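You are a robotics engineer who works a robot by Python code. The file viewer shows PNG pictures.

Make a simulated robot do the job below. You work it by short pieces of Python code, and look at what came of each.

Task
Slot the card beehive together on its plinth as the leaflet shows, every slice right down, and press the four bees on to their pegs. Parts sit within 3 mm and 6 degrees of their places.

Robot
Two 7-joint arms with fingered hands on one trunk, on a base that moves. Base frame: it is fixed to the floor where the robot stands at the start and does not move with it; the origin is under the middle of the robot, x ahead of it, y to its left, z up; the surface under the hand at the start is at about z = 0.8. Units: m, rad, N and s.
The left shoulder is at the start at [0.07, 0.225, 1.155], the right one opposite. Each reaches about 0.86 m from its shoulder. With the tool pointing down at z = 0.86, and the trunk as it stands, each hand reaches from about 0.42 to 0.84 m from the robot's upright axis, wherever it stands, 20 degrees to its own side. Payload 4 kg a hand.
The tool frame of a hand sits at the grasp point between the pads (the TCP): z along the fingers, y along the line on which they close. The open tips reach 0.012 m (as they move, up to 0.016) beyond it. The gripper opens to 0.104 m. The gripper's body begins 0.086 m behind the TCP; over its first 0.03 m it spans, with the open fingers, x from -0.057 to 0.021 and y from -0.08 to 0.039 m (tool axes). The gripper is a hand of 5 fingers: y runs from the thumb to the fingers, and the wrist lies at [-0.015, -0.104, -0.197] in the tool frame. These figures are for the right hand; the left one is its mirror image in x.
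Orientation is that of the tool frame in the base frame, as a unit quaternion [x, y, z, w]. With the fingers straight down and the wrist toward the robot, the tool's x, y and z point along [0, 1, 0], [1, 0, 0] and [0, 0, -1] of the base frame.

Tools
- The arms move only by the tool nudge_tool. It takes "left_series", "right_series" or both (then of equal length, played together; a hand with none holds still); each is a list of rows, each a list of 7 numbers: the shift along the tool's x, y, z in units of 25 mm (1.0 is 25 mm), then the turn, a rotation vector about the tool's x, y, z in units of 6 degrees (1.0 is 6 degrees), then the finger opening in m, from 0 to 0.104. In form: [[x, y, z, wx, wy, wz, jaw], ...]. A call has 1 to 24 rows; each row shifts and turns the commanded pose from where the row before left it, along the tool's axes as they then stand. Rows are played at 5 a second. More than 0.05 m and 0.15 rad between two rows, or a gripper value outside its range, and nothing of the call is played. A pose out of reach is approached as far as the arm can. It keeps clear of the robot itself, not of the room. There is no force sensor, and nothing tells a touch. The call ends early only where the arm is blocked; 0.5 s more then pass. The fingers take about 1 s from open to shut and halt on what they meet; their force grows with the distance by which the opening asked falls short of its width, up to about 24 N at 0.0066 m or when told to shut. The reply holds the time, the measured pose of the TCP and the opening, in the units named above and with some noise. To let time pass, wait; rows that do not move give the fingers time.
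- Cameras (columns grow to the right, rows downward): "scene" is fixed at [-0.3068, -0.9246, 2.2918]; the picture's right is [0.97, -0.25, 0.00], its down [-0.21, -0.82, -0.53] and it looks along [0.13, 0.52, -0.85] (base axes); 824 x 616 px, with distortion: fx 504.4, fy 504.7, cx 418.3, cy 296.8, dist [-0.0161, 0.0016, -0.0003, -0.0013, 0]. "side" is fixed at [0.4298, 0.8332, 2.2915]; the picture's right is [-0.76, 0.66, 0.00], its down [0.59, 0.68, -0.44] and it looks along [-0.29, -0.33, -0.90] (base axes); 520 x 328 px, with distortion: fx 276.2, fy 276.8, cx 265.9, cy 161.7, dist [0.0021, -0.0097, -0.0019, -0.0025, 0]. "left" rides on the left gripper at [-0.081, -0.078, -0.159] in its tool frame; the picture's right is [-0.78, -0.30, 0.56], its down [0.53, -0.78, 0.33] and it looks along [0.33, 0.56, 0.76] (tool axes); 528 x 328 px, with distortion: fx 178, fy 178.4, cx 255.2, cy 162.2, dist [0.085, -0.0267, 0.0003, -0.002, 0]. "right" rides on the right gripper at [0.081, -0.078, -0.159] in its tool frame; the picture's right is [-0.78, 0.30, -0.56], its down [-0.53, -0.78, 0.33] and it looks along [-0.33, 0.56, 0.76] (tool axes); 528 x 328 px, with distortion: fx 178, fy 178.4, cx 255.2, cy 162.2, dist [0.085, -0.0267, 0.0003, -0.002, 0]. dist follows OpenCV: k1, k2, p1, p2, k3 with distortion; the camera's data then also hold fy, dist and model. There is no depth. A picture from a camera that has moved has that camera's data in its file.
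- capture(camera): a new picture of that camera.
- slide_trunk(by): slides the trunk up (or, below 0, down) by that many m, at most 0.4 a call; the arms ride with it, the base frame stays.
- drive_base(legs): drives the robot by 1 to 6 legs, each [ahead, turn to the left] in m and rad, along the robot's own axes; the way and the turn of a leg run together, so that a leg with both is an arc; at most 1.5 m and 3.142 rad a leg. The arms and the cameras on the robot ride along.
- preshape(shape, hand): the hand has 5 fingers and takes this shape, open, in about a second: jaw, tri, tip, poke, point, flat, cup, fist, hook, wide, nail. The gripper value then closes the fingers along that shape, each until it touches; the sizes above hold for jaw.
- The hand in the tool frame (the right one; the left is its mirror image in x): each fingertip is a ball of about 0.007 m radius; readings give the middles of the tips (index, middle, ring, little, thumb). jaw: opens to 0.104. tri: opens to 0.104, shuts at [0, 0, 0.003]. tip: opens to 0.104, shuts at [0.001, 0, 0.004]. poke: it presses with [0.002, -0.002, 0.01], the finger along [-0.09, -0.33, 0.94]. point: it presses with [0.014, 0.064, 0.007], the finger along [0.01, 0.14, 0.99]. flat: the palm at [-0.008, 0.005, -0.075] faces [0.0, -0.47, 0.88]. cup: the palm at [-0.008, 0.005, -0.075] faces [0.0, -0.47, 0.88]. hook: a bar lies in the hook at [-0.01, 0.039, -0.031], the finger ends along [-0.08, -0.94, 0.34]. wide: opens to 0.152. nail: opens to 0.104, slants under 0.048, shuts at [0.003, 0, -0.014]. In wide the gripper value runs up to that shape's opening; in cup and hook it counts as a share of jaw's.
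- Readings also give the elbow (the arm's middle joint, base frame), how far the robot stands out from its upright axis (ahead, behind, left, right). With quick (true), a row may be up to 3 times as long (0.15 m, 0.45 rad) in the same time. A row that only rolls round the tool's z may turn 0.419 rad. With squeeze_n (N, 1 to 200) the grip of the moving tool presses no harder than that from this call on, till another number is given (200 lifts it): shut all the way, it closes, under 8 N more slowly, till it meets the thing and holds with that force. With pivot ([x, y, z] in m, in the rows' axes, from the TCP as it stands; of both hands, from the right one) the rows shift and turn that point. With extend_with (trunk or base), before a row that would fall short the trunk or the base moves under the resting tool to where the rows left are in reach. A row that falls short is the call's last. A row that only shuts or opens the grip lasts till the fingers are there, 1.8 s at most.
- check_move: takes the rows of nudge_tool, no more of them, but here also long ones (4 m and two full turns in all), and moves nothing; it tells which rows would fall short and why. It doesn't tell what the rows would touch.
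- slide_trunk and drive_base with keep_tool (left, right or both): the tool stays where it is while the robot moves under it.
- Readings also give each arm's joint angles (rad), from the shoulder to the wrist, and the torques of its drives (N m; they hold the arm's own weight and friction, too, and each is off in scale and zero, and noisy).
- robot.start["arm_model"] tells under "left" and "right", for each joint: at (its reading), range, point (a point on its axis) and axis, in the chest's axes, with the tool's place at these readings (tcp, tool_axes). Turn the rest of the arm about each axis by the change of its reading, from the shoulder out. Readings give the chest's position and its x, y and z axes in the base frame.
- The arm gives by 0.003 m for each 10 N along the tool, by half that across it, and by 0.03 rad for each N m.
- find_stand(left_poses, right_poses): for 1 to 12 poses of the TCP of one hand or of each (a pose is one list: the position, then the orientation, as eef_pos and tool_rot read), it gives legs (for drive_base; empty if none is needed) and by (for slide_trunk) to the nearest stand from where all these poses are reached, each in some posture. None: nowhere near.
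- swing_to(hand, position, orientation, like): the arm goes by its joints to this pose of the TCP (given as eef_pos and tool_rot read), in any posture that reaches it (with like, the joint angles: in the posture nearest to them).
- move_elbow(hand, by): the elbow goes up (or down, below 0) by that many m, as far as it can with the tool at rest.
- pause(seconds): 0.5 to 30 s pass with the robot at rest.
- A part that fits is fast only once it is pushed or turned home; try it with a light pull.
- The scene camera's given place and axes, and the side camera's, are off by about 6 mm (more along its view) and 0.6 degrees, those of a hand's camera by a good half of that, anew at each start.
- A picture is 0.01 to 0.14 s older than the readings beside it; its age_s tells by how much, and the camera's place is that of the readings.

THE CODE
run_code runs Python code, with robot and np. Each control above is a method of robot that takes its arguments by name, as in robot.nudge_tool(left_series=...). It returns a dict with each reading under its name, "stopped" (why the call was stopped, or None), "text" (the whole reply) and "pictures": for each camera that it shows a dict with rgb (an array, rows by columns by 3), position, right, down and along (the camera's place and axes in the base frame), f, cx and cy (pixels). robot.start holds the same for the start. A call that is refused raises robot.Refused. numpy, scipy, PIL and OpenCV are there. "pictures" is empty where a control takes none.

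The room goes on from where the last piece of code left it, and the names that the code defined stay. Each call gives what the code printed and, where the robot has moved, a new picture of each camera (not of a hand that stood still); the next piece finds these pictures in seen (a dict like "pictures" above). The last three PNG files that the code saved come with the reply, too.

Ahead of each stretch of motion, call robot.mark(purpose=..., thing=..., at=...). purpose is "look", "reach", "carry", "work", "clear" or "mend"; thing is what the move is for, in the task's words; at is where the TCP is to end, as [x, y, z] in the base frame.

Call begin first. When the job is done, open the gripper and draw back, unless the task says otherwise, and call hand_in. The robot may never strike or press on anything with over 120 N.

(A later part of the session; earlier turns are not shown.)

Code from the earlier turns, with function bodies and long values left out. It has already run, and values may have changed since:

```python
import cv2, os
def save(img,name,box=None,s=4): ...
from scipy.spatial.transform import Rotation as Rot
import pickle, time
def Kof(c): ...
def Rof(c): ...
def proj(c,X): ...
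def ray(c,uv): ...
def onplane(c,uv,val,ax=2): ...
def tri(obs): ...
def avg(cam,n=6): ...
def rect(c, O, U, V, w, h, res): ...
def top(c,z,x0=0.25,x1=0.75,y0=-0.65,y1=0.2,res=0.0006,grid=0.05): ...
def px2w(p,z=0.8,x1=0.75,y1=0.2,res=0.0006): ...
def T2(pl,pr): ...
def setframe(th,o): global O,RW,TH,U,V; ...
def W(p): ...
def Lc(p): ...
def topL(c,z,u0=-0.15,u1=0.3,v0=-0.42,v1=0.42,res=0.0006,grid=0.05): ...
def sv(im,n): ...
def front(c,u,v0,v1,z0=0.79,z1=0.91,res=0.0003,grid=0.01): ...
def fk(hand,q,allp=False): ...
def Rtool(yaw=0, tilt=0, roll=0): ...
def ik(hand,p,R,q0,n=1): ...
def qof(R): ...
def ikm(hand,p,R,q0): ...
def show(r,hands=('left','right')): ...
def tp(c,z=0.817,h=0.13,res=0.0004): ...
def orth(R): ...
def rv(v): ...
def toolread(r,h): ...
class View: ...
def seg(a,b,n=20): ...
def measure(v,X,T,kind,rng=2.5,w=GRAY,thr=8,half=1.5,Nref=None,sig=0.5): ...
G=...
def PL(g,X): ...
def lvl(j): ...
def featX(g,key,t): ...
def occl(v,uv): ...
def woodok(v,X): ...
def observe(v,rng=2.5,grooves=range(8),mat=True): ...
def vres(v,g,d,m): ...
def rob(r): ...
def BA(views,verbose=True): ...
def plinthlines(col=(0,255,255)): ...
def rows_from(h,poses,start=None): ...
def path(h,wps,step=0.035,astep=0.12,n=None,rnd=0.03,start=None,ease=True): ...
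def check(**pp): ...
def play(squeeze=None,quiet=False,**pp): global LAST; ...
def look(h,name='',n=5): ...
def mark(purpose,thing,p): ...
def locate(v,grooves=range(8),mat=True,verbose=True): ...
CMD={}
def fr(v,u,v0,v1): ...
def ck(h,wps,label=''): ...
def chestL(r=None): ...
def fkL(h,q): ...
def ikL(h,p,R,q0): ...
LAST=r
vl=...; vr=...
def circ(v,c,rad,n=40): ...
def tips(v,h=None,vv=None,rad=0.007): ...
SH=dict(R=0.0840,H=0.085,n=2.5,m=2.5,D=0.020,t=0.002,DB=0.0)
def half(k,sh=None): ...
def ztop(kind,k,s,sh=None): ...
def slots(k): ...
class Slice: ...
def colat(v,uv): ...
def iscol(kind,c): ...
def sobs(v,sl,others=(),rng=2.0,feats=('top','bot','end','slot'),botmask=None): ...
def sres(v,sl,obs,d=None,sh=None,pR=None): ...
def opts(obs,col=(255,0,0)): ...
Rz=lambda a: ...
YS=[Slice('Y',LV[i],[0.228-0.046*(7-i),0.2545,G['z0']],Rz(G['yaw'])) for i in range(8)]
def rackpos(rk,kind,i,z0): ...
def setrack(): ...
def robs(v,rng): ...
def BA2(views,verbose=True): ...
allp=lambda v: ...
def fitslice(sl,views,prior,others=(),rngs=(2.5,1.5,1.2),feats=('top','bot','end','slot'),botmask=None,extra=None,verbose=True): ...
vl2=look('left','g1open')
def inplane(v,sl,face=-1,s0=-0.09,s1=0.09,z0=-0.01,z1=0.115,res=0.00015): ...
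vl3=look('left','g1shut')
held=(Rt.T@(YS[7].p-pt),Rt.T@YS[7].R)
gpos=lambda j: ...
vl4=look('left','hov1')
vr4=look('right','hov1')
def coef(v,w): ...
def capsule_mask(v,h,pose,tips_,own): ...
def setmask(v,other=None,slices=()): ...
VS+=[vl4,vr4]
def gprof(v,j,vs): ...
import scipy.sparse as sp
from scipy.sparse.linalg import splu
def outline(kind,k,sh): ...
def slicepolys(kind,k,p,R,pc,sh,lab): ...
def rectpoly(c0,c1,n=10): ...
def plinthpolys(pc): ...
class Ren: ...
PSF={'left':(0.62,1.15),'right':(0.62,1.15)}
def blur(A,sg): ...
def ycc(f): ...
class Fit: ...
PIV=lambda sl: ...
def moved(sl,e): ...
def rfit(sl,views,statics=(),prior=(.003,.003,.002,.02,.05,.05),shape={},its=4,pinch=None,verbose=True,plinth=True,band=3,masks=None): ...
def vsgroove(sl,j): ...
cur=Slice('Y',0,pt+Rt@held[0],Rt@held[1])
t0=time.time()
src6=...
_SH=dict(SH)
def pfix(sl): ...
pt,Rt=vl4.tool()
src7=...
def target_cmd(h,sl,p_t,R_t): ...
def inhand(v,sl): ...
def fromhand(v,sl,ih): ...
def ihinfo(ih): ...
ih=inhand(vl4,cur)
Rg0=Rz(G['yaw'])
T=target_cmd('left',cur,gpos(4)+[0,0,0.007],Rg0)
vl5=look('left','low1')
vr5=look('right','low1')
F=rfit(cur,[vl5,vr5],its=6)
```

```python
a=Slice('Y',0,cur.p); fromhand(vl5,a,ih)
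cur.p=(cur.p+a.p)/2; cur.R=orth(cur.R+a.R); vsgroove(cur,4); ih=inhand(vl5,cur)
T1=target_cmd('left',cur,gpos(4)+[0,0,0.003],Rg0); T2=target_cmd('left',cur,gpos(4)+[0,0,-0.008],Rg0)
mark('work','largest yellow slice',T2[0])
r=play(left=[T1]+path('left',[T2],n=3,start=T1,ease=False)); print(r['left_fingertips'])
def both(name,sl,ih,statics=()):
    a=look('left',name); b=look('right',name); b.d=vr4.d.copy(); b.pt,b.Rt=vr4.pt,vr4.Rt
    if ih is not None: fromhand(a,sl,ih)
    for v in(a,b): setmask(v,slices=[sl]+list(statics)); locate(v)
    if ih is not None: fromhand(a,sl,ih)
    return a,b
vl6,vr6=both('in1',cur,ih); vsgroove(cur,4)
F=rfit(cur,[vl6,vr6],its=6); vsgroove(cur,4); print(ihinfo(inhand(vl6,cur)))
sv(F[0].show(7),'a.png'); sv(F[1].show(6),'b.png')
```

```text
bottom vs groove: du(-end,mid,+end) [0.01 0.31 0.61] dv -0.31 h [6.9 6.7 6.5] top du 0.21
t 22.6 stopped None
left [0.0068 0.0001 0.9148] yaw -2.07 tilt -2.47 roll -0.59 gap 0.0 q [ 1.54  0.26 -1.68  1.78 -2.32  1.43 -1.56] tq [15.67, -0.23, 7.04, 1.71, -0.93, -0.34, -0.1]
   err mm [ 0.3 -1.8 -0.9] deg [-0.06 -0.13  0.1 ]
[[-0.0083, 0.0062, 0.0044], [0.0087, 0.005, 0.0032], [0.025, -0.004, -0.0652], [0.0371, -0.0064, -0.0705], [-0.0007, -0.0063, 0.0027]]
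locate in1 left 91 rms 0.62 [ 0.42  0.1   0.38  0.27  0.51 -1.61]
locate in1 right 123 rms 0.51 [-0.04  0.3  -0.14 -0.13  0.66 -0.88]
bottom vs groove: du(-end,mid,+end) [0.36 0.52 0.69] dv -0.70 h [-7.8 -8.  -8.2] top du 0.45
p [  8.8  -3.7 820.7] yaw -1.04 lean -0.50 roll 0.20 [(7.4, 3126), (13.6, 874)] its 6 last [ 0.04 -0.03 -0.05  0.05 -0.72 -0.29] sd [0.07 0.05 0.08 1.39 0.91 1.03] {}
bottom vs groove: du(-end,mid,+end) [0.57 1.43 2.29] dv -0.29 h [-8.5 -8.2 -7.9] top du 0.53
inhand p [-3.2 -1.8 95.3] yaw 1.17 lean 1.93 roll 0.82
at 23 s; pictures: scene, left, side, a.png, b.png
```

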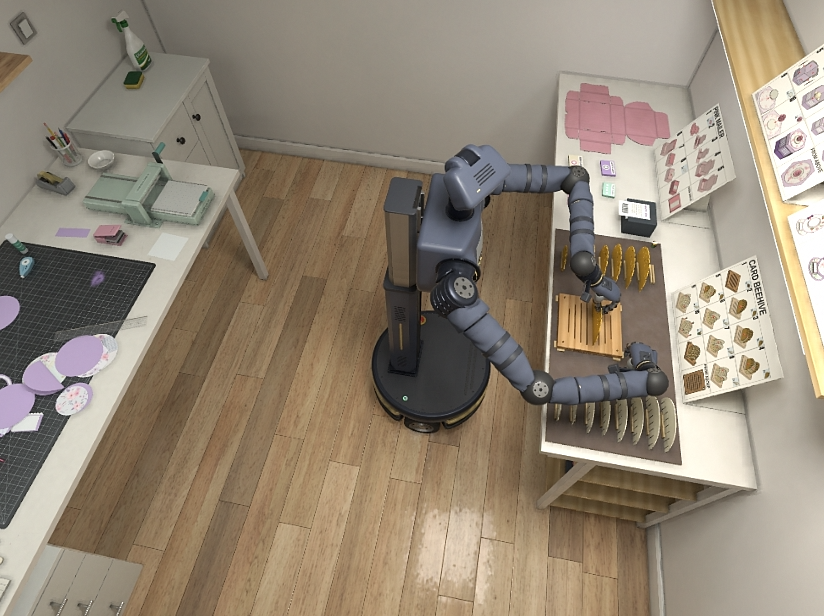

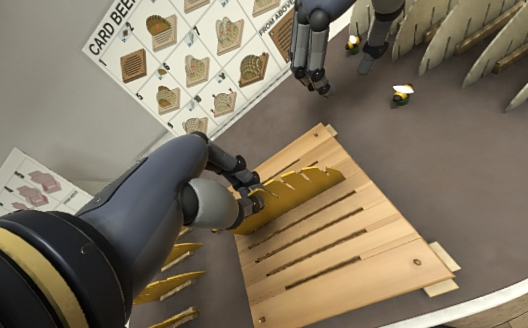

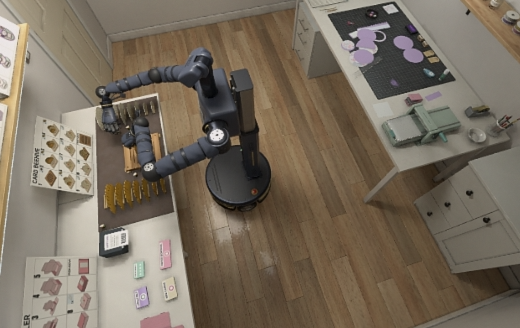

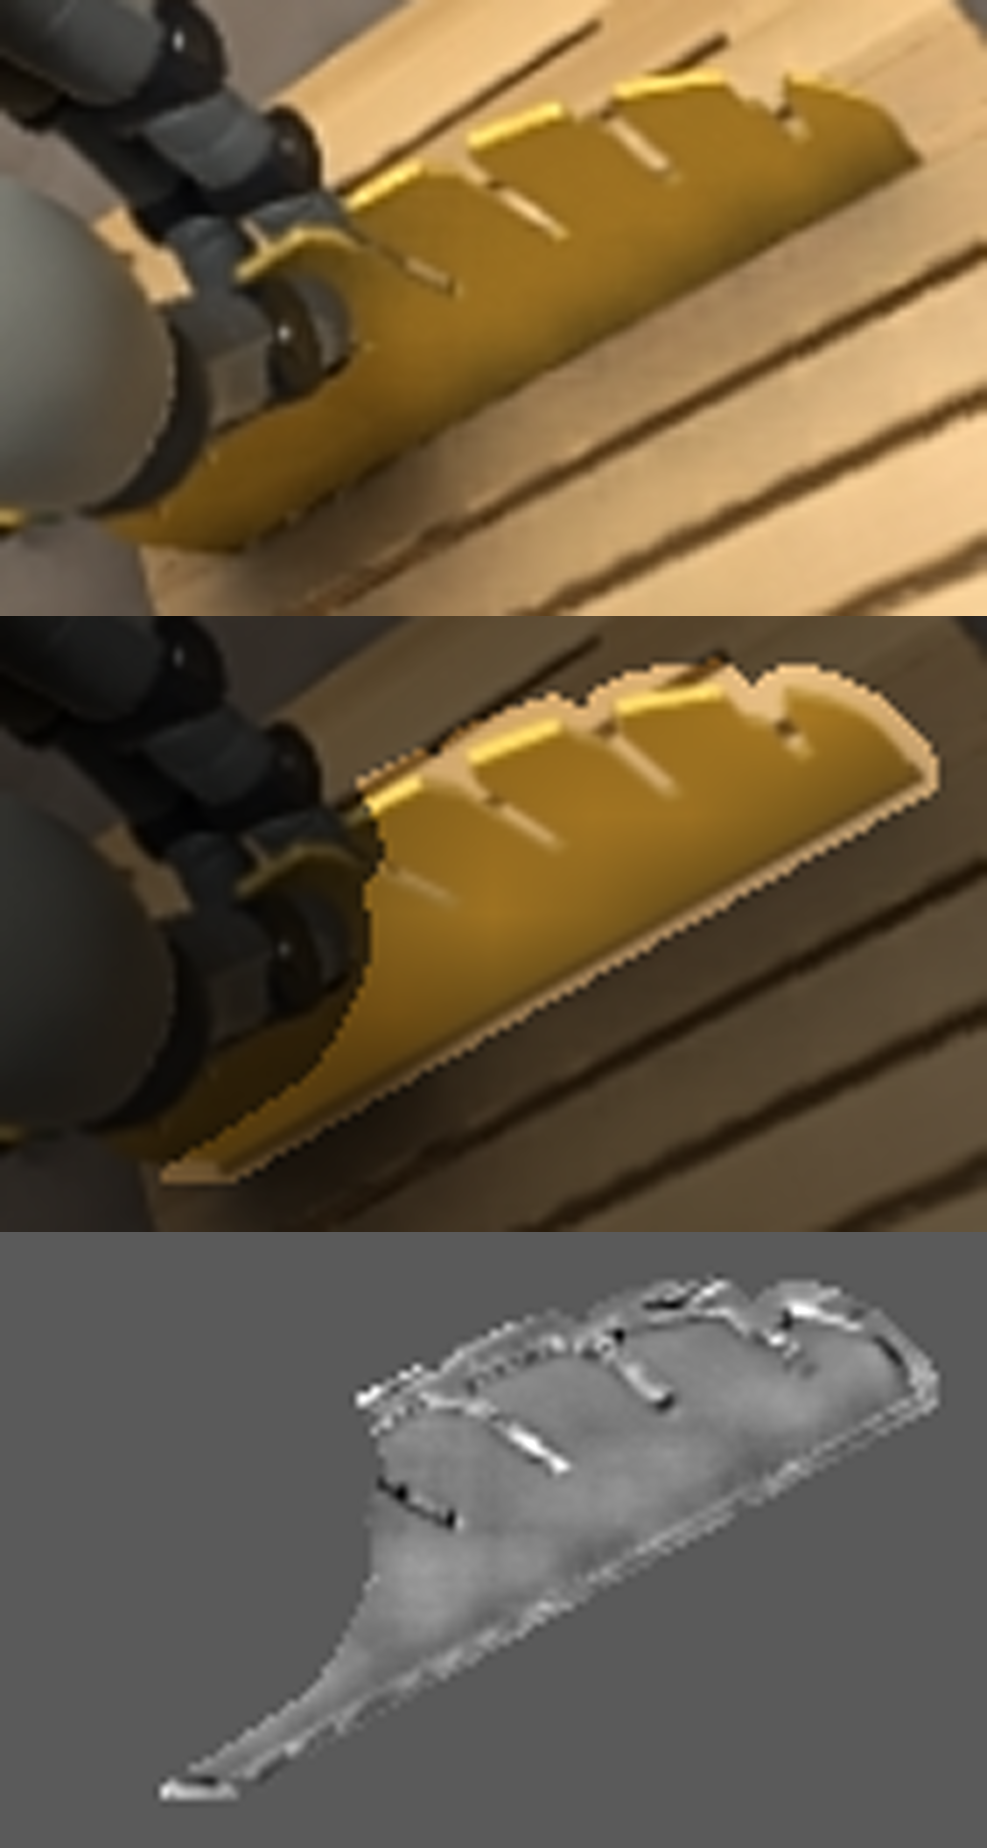

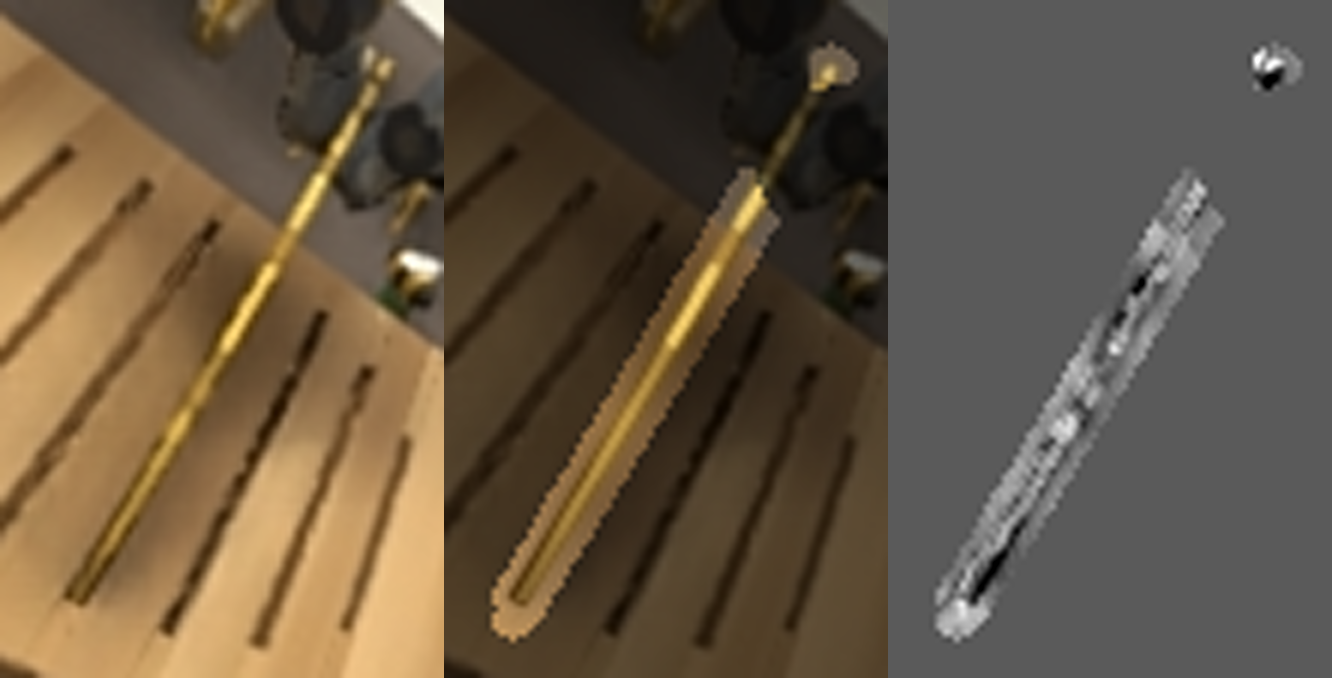

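```python
p,R,_=CMD['left']; T=(p+[0,0,-0.0135],R,0.0)
mark('work','largest yellow slice',T[0])
r=play(left=path('left',[T],n=3,ease=False)); print(r['left_fingertips'])
vl7,vr7=both('home1',cur,ih); vsgroove(cur,4)
F=rfit(cur,[vl7,vr7],its=6); vsgroove(cur,4); print(ihinfo(inhand(vl7,cur)))
sv(F[0].show(7),'a.png'); sv(F[1].show(6),'b.png')
im=vr7.sidev(0.0,-0.06,0.08,0.82,0.98,0.00015); sv((255*(im/255.)**0.7).astype(np.uint8),'c.png')
```

```text
t 23.7 stopped None
left [0.0076 0.0007 0.9071] yaw -2.23 tilt -2.76 roll -0.77 gap 0.0 q [ 1.52  0.26 -1.69  1.77 -2.34  1.42 -1.55] tq [12.06, -0.25, 3.82, 1.6, 0.09, -0.54, -0.14]
   err mm [ 1.1 -1.2  4.9] deg [-0.25 -0.42 -0.06]
[[-0.0083, 0.0062, 0.0044], [0.0079, 0.0057, 0.0026], [0.025, -0.004, -0.0652], [0.0371, -0.0064, -0.0705], [0.0005, -0.0055, 0.0032]]
locate home1 left 93 rms 0.82 [-0.53 -0.01  0.2   0.18  0.66 -0.95]
locate home1 right 121 rms 0.54 [-0.65  0.51  0.32 -0.07  0.18 -0.84]
bottom vs groove: du(-end,mid,+end) [1.02 1.24 1.45] dv -1.27 h [-15.8 -16.2 -16.7] top du 0.66
p [  9.2  -4.5 813.2] yaw -1.27 lean -0.33 roll -0.49 [(7.9, 2972), (13.2, 825)] its 6 last [ 0.04  0.    0.05  0.14 -0.51 -0.94] sd [0.07 0.05 0.1  1.5  1.08 1.02] {}
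bottom vs groove: du(-end,mid,+end) [0.55 1.76 2.96] dv -1.02 h [-14.9 -15.6 -16.3] top du 1.18
inhand p [-3.4 -2.2 94.5] yaw 0.97 lean 2.39 roll 0.33
at 24 s; pictures: scene, left, side, a.png, b.png, c.png
```

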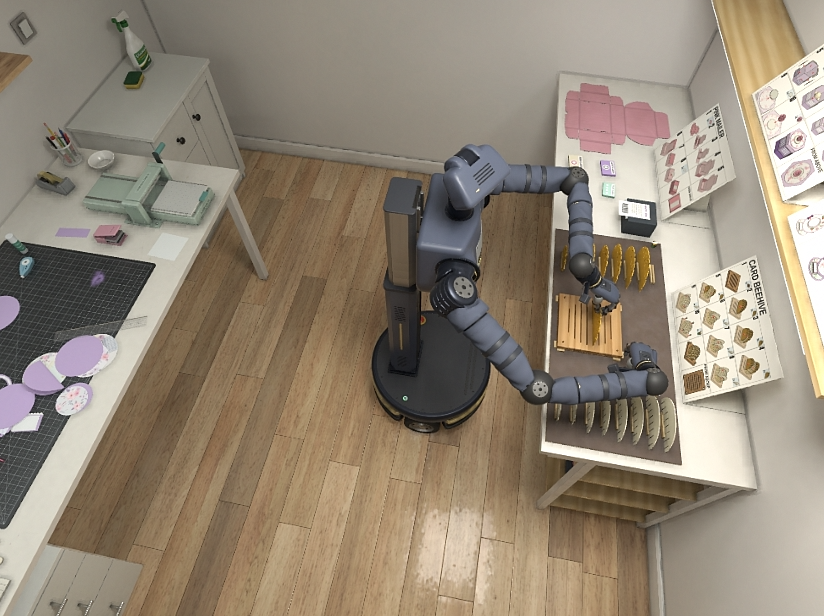

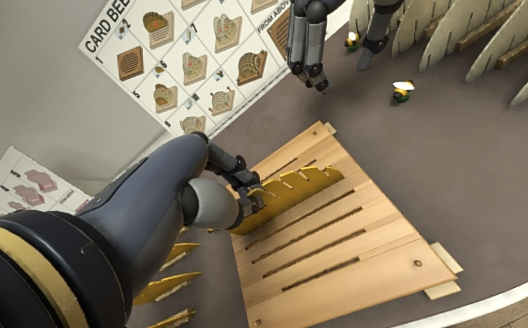

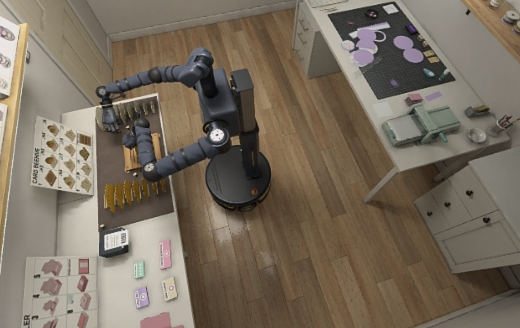

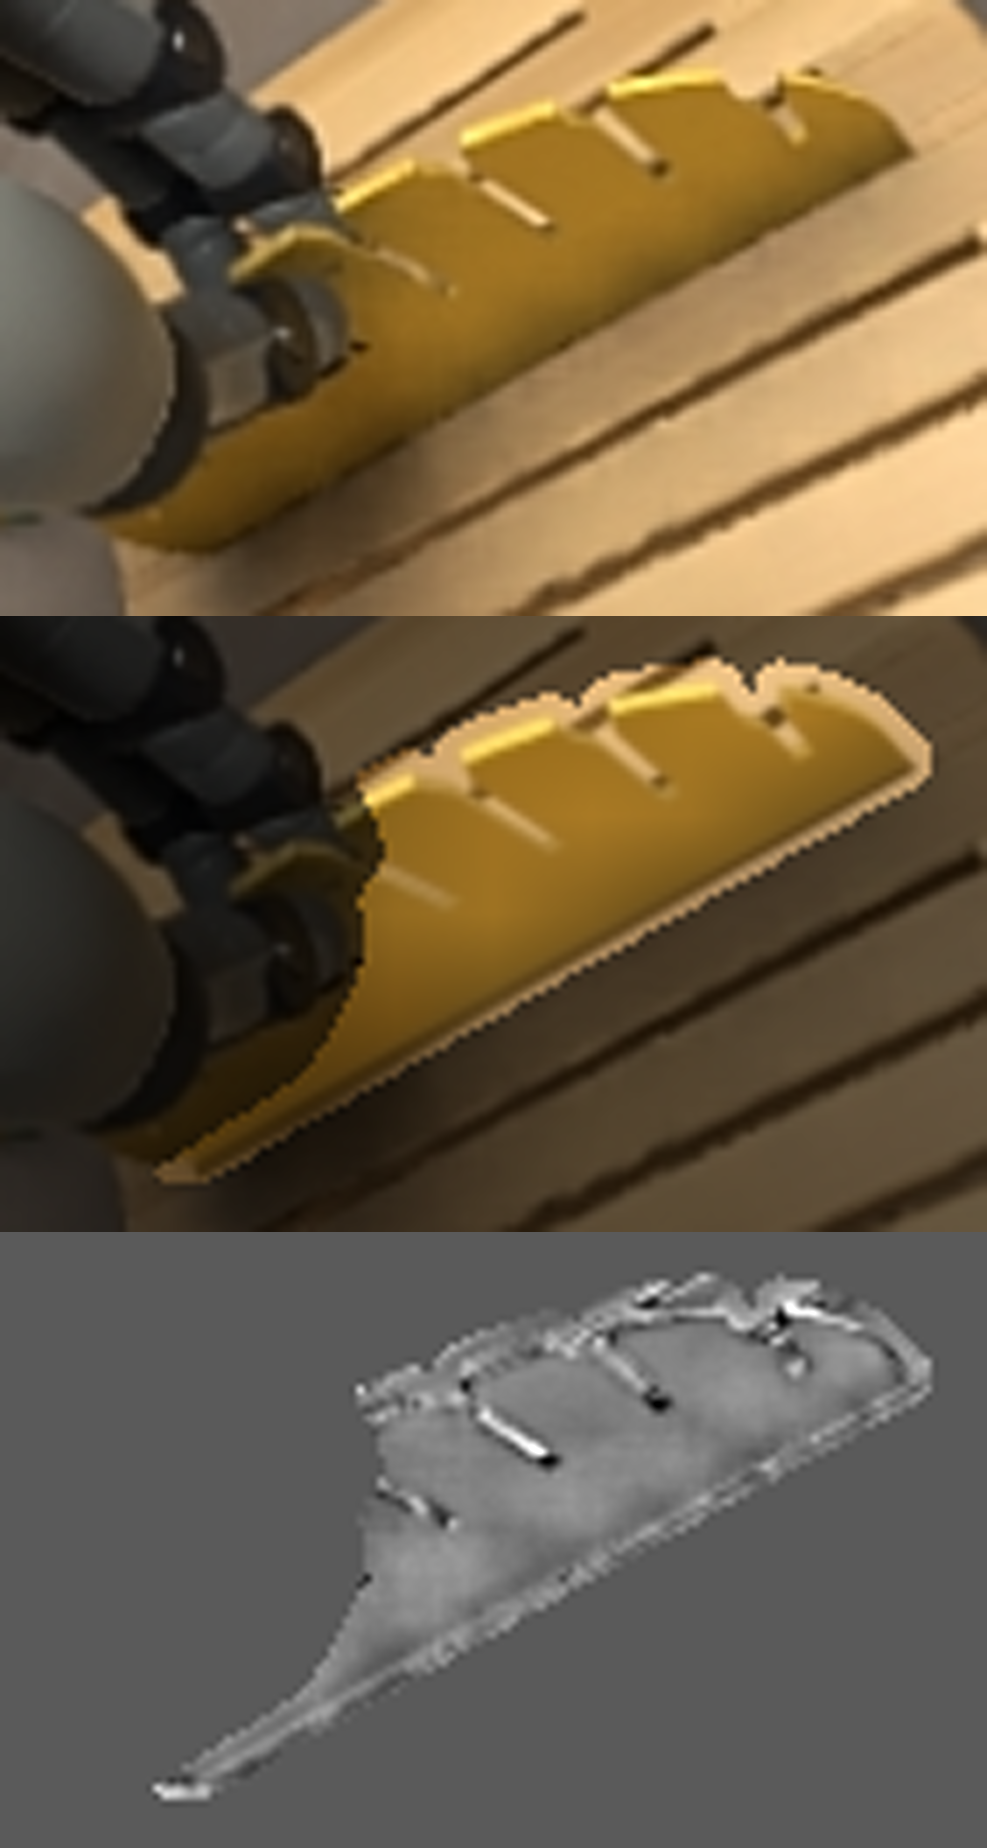

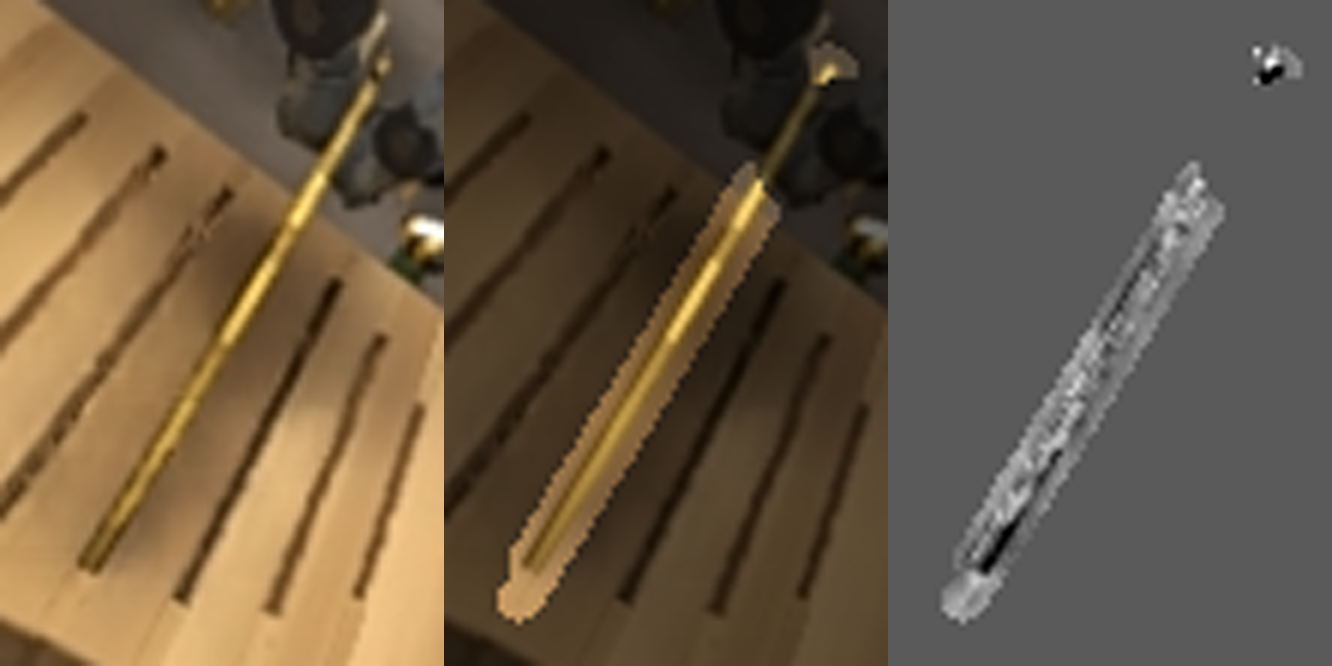

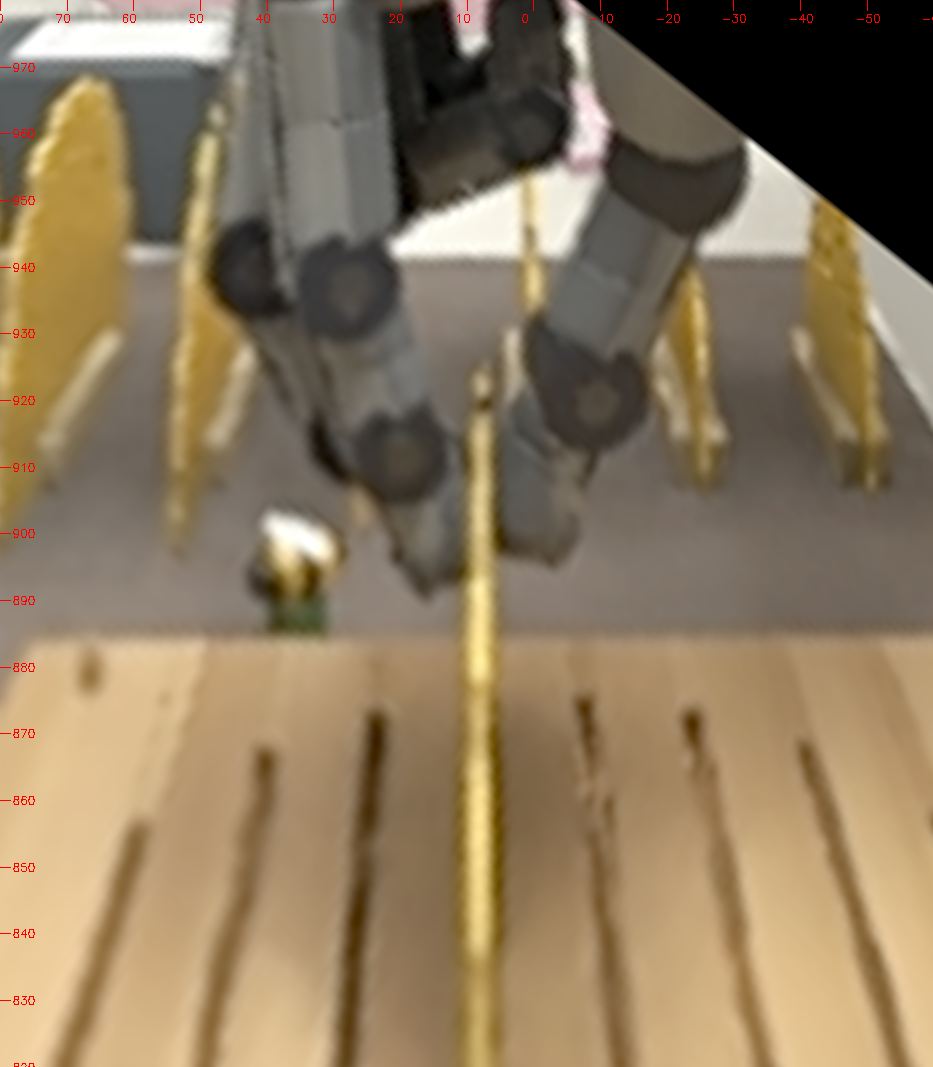

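```python
a=vr.sidev(G['cv']-G['a'],-0.12,0.12,0.79,0.845,0.00018,0.005); b=VS[3].sidev(G['cv']-G['a'],-0.12,0.12,0.79,0.845,0.00018,0.005); c=VS[4].sidev(G['cv']-G['a'],-0.12,0.12,0.79,0.845,0.00018,0.005)
sv((255*(np.vstack([a,c,b])/255.)**0.7).astype(np.uint8),'a.png')
```

```text
at 24 s; pictures: a.png
```

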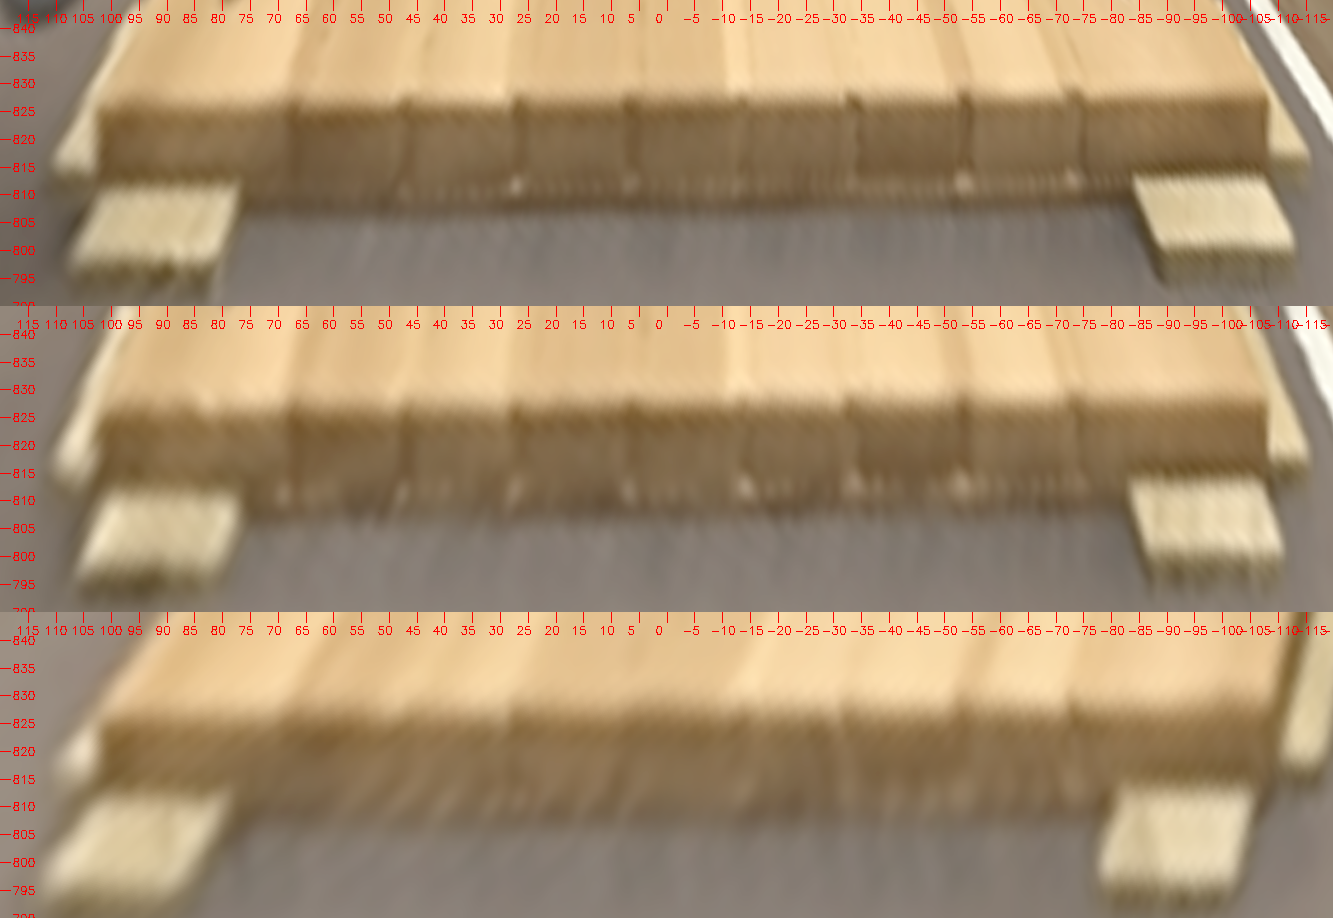

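```python
p,R,_=CMD['left']; T=(p+[0,0,0.0085],R,0.0)
mark('work','largest yellow slice',T[0])
r=play(left=path('left',[T],n=2,ease=False)); print(r['left_fingertips'])
ih=inhand(vl7,cur)
vl8,vr8=both('pull1',cur,ih); vsgroove(cur,4)
F=rfit(cur,[vl8,vr8],its=6); vsgroove(cur,4); print(ihinfo(inhand(vl8,cur)))
```

```text
t 24.5 stopped None
left [ 0.0064 -0.      0.9109] yaw -2.07 tilt -2.56 roll -0.65 gap 0.0 q [ 1.53  0.26 -1.68  1.78 -2.33  1.42 -1.56] tq [15.95, 0.56, 6.74, 1.77, -0.86, -0.26, -0.08]
   err mm [-0.1 -1.9  0.2] deg [-0.13 -0.23  0.1 ]
[[-0.0083, 0.0062, 0.0044], [0.0082, 0.0054, 0.0042], [0.025, -0.004, -0.0652], [0.0371, -0.0064, -0.0705], [0.0005, -0.0055, 0.0032]]
locate pull1 left 93 rms 0.70 [ 0.2   0.63  0.39  0.41  1.05 -1.22]
locate pull1 right 123 rms 0.58 [-0.06  0.25 -0.09 -0.07  0.69 -0.8 ]
bottom vs groove: du(-end,mid,+end) [-0.24  0.88  1.99] dv -0.67 h [-12.  -12.4 -12.9] top du 0.77
p [  8.8  -4.2 815.4] yaw -1.40 lean -0.39 roll -0.19 [(7.6, 2993), (12.9, 842)] its 6 last [ 0.03  0.03  0.02  0.59 -0.26 -0.33] sd [0.06 0.05 0.08 1.31 0.64 0.86] {}
bottom vs groove: du(-end,mid,+end) [0.04 1.43 2.82] dv -0.74 h [-13.2 -13.5 -13.8] top du 0.75
inhand p [-3.5 -1.7 95.6] yaw 0.78 lean 2.07 roll 0.43
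at 24 s; pictures: scene, left, side
```

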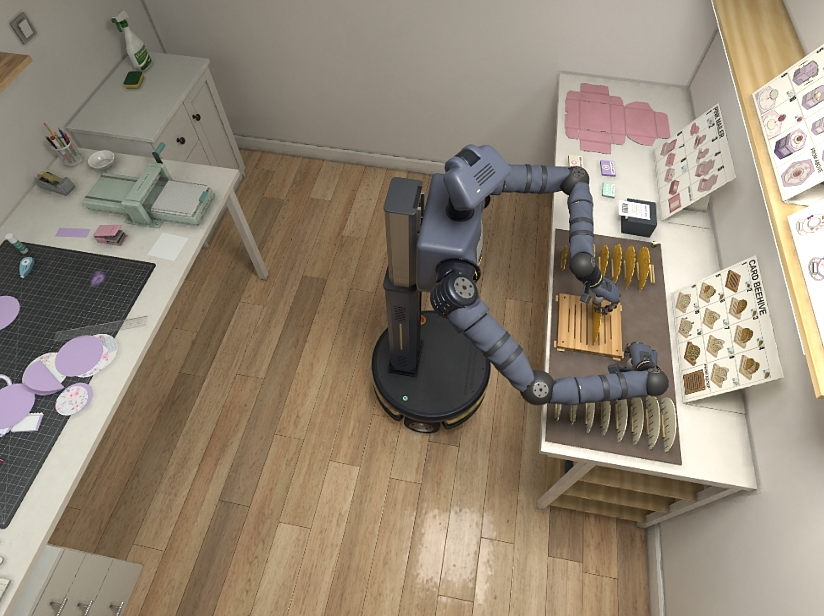

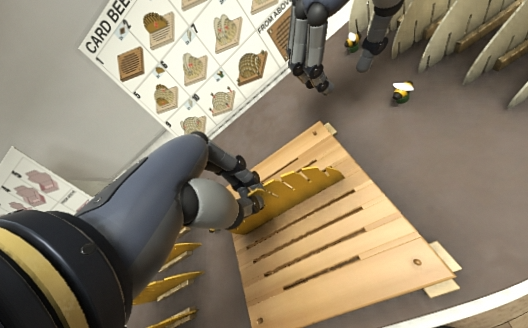

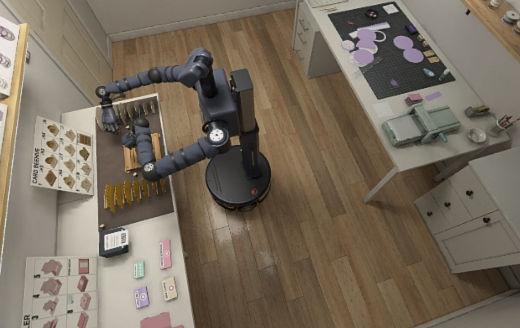

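```python
ZT=G['zt']-0.020; SH['gw']=0.0036; SH['D']=0.016; SH['H']+=0.0032; SH['m']=2.35
a=Slice('Y',0,cur.p); fromhand(vl4,a,(np.array([-.0036,-.0028,.095]),Rtool(0).T@Rot.from_euler('ZYX',[1.88,2.36,.59],degrees=True).as_matrix()))
F=rfit(a,[vl4,vr4],its=6,shape=dict(R=.0006,H=.002,n=.2,m=.2,w=.0005,wf=.001,fd=.003,sb=.002)); vsgroove(a,4)
def holder(sl0):
    p=sl0.copy()
    def f(pc,lab):
        out=[]; R=Rz(G['yaw'])
        for s in(-1,1):
            a,b=sorted([s*0.0017,s*0.0068]); h=0.008
            q=rectpoly((a,-.04),(b,.04),6); out.append((p+np.c_[q,np.full(len(q),h)]@R.T,np.array([0,0,1.]),lab))
            q=rectpoly((-.04,0),(.04,h),6); out.append((p+np.c_[np.full(len(q),s*0.0068),q]@R.T,R[:,0],lab+1))
            for e in(-1,1): out.append((p+np.array([[a,e*.04,0],[b,e*.04,0],[b,e*.04,h],[a,e*.04,h]])@R.T,R[:,1],lab+1))
        return out
    return f
def ground(pc,lab):
    q=rectpoly((G['mn'],-.425),(G['mf'],.405),25); return [(np.c_[q[:,0]-G['myaw']*q[:,1],q[:,1],np.full(len(q),ZT-1e-4)],np.array([0,0,1.]),lab)]
HY=[np.array([0.2262-0.046*(7-i),0.2545+0.0075*0.046*(7-i),ZT]) for i in range(8)]
for i in range(7): YS[i].p=HY[i].copy(); YS[i].R=Rz(G['yaw'])
for v in(vl,vl2,vl3): setmask(v)
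def fitrack(SS,HH,i,views,present,**kw):
    st=[ground]+[holder(HH[j]) for j in range(max(0,i-2),min(8,i+3))]+[SS[j] for j in present if j!=i and abs(j-i)<=2]
    F=rfit(SS[i],views,st,prior=(.002,.002,.0006,.002,.02,.01),plinth=False,its=5,**kw); print('   top',SS[i].X(('top',0),[0])[0]); return F
F=fitrack(YS,HY,6,[vl3],range(8)); sv(F[0].show(5),'a.png')
F=fitrack(YS,HY,5,[vl3],range(8)); sv(F[0].show(5),'b.png')
print(vl3.tool()[0], vl3.cmd['left'][0])
```

```text
p [  5.6  -3.1 851.4] yaw 1.58 lean 2.46 roll 0.68 [(7.1, 3507), (9.3, 1325)] its 6 last [-0.03  0.01  0.08  0.86  0.3   0.16] sd [0.05 0.06 0.13 1.36 1.01 0.86] {'R': '83.60+-0.10', 'H': '86.98+-0.11', 'n': '2313.86+-16.41', 'm': '2293.60+-15.54', 'w': '1.64+-0.06', 'wf': '3.56+-0.07', 'fd': '5.27+-0.38', 'sb': '-0.16+-0.28'}
bottom vs groove: du(-end,mid,+end) [ 1.05 -1.84 -4.72] dv 0.30 h [21.5 22.5 23.5] top du 2.62
p [181.1 255.4 808.6] yaw -0.46 lean -0.33 roll -0.11 [(9.5, 3440)] its 5 last [ 0.01  0.   -0.02 -0.07 -0.14 -0.08] sd [0.03 0.05 0.1  0.89 0.64 0.42] {}
   top [0.1805 0.2556 0.9113]
p [134.4 255.  809.7] yaw -0.78 lean 0.04 roll -0.01 [(20.7, 3117)] its 5 last [ 0.03  0.07  0.03  0.46 -0.52 -1.05] sd [0.04 0.07 0.2  1.39 0.73 0.65] {}
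   top [0.1344 0.255  0.909 ]
[0.227  0.2601 0.9031] [0.2275 0.2597 0.903 ]
at 24 s; pictures: a.png, b.png
```

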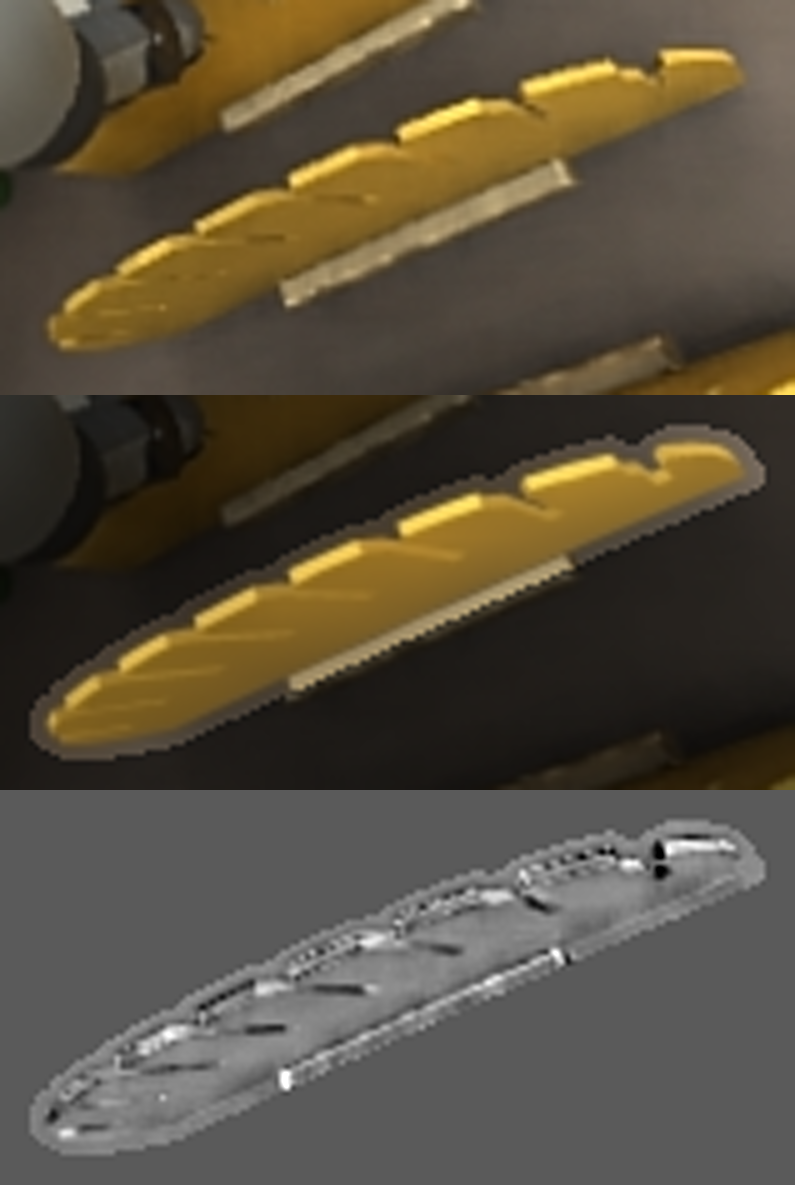

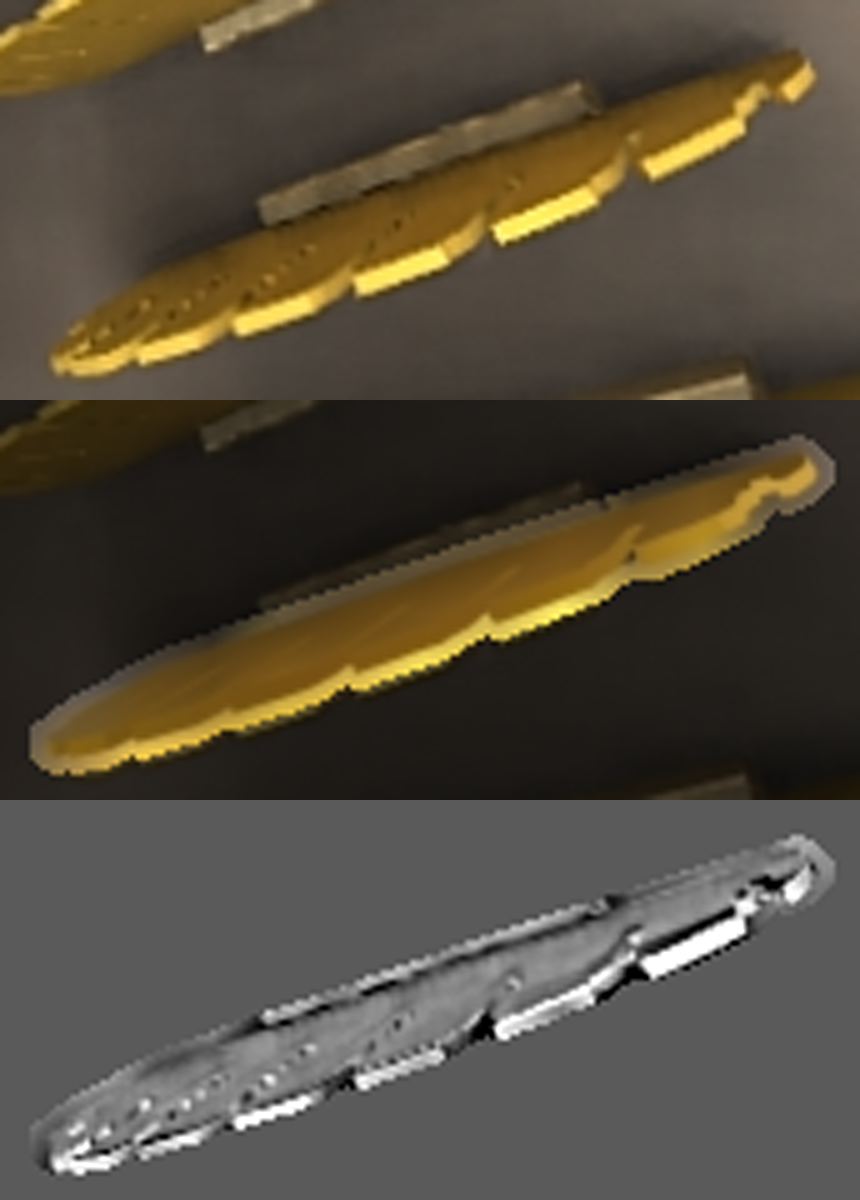

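```python
src8=src6[src6.index('class Fit:'):].replace("def __init__(s,v,polyf,statics,plinth=True,band=3,cell=14,extra_mask=None,SS=5):","def __init__(s,v,polyf,statics,plinth=True,band=3,cell=14,extra_mask=None,SS=5):\n        s.xb=0")
src8=src8.replace("Cb=blur(C,sg)","sg=np.hypot(sg,s.xb); Cb=blur(C,sg)").replace("y=s.Y[ch][yy,xx].astype(float)","y=(cv2.GaussianBlur(s.Y[ch],(0,0),s.xb) if s.xb else s.Y[ch])[yy,xx].astype(float)")
src8=src8.replace("k=2*s.band+1","k=2*(s.band+int(2*s.xb))+1").replace("*1.0+1e-5","*(1.0+20*s.xb)+1e-5").replace("w=1/(1+(r/(1.5*sd))**2)","w=1/(1+(r/((1.5+2*s.xb)*sd))**2)")
src8=src8.replace("band=3,masks=None):","band=3,masks=None,coarse=0):").replace("    for it in range(its):\n","    for it in range(its+coarse):\n        for f in F: f.xb=(1.6 if it<coarse/2 else 0.9) if it<coarse else 0\n").replace("<5e-5 and not keys:","<5e-5 and not keys and it>=coarse:")
exec(src8)
def lookc(h,name=''):
    v=look(h,name); p,R,_=CMD[h]; v.pt=0.65*p+0.35*toolread(LAST,h)[0]; v.Rt=orth(2*R+toolread(LAST,h)[1]); setmask(v); return v
PLACED={}
def placed(kind,j):
    if kind=='Y': return Slice('Y',lvl(j),gpos(j)+[0,0,-0.016],Rz(G['yaw']))
    return Slice('B',lvl(j),PL(G,np.array([0,(j-3.5)*G['p'],0])),Rz(G['yaw']+np.pi/2))
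p,R,_=CMD['left']; pg=np.array([0.181,0.2603,0.9068]); Rg=Rtool(-0.45)
mark('clear','largest yellow slice',p+[0,0,0.035])
r=play(left=[(p,R,0.008)]); print(r['left_fingertips'])
mark('reach','second large yellow slice',pg)
pl=path('left',[(p+[0,0,0.04],R,0.012),([pg[0],pg[1],0.952],Rg,0.024),(pg,Rg,0.022)],step=0.035,rnd=0.015)
r=play(left=pl)
v=lookc('left','g2'); vr9=look('right'); vr9.d=vr4.d.copy(); vr9.pt,vr9.Rt=vr4.pt,vr4.Rt
PLACED[('Y',4)]=s=placed('Y',4); setmask(vr9,slices=[s]); locate(vr9)
F=rfit(s,[vr9],prior=(.001,.0005,.003,.003,.03,.005),coarse=2); vsgroove(s,4); sv(F[0].show(6),'b.png')
F=fitrack(YS,HY,6,[v],range(7),coarse=2); sv(F[0].show(5),'a.png')
F=fitrack(YS,HY,5,[v],range(7),coarse=4)
```

```text
t 26.0 stopped None
left [0.0065 0.0002 0.9112] yaw -2.07 tilt -2.50 roll -0.75 gap 0.0055 q [ 1.53  0.26 -1.68  1.78 -2.33  1.42 -1.56] tq [16.08, 0.8, 7.12, 1.19, -0.96, -0.3, -0.16]
   err mm [ 0.  -1.7  0.5] deg [-0.22 -0.16  0.1 ]
[[-0.0084, 0.0109, 0.0039], [0.0085, 0.0113, 0.0037], [0.0251, -0.0067, -0.058], [0.037, -0.0081, -0.0632], [-0.0005, -0.0119, 0.0023]]
t 29.5 stopped None
left [0.1802 0.2592 0.9062] yaw -0.34 tilt 0.25 roll 0.03 gap 0.02 q [ 1.51  0.62 -1.62  1.25 -2.03  0.97 -2.37] tq [18.22, 1.23, 6.48, 1.6, -0.65, -0.78, -0.01]
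   err mm [-0.8 -1.1 -0.6] deg [0.03 0.25 0.11]
locate  right 136 rms 0.41 [-0.08  0.76 -0.18  0.09  0.54 -0.61]
p [  7.8  -3.6 814.1] yaw -0.70 lean -0.00 roll -0.26 [(14.3, 978)] its 6 last [-0.05  0.04  0.32  2.37  0.29  0.92] sd [0.05 0.13 0.14 1.72 0.67 0.69] {}
bottom vs groove: du(-end,mid,+end) [-0.02  0.36  0.74] dv -0.18 h [-14.4 -14.8 -15.2] top du 0.35
p [183.3 255.7 807.7] yaw -0.64 lean -1.16 roll -0.17 [(16.0, 3108)] its 7 last [ 0.04  0.01 -0.11 -0.4   0.33 -0.23] sd [0.07 0.06 0.16 1.22 1.18 0.96] {}
   top [0.1812 0.256  0.9104]
p [135.8 255.7 808.5] yaw -0.57 lean -1.93 roll -0.19 [(10.7, 2620)] its 9 last [0.   0.02 0.02 0.44 0.04 0.03] sd [0.03 0.05 0.12 1.   0.65 0.43] {}
   top [0.1324 0.2561 0.9078]
at 29 s; pictures: scene, left, side, b.png, a.png
```

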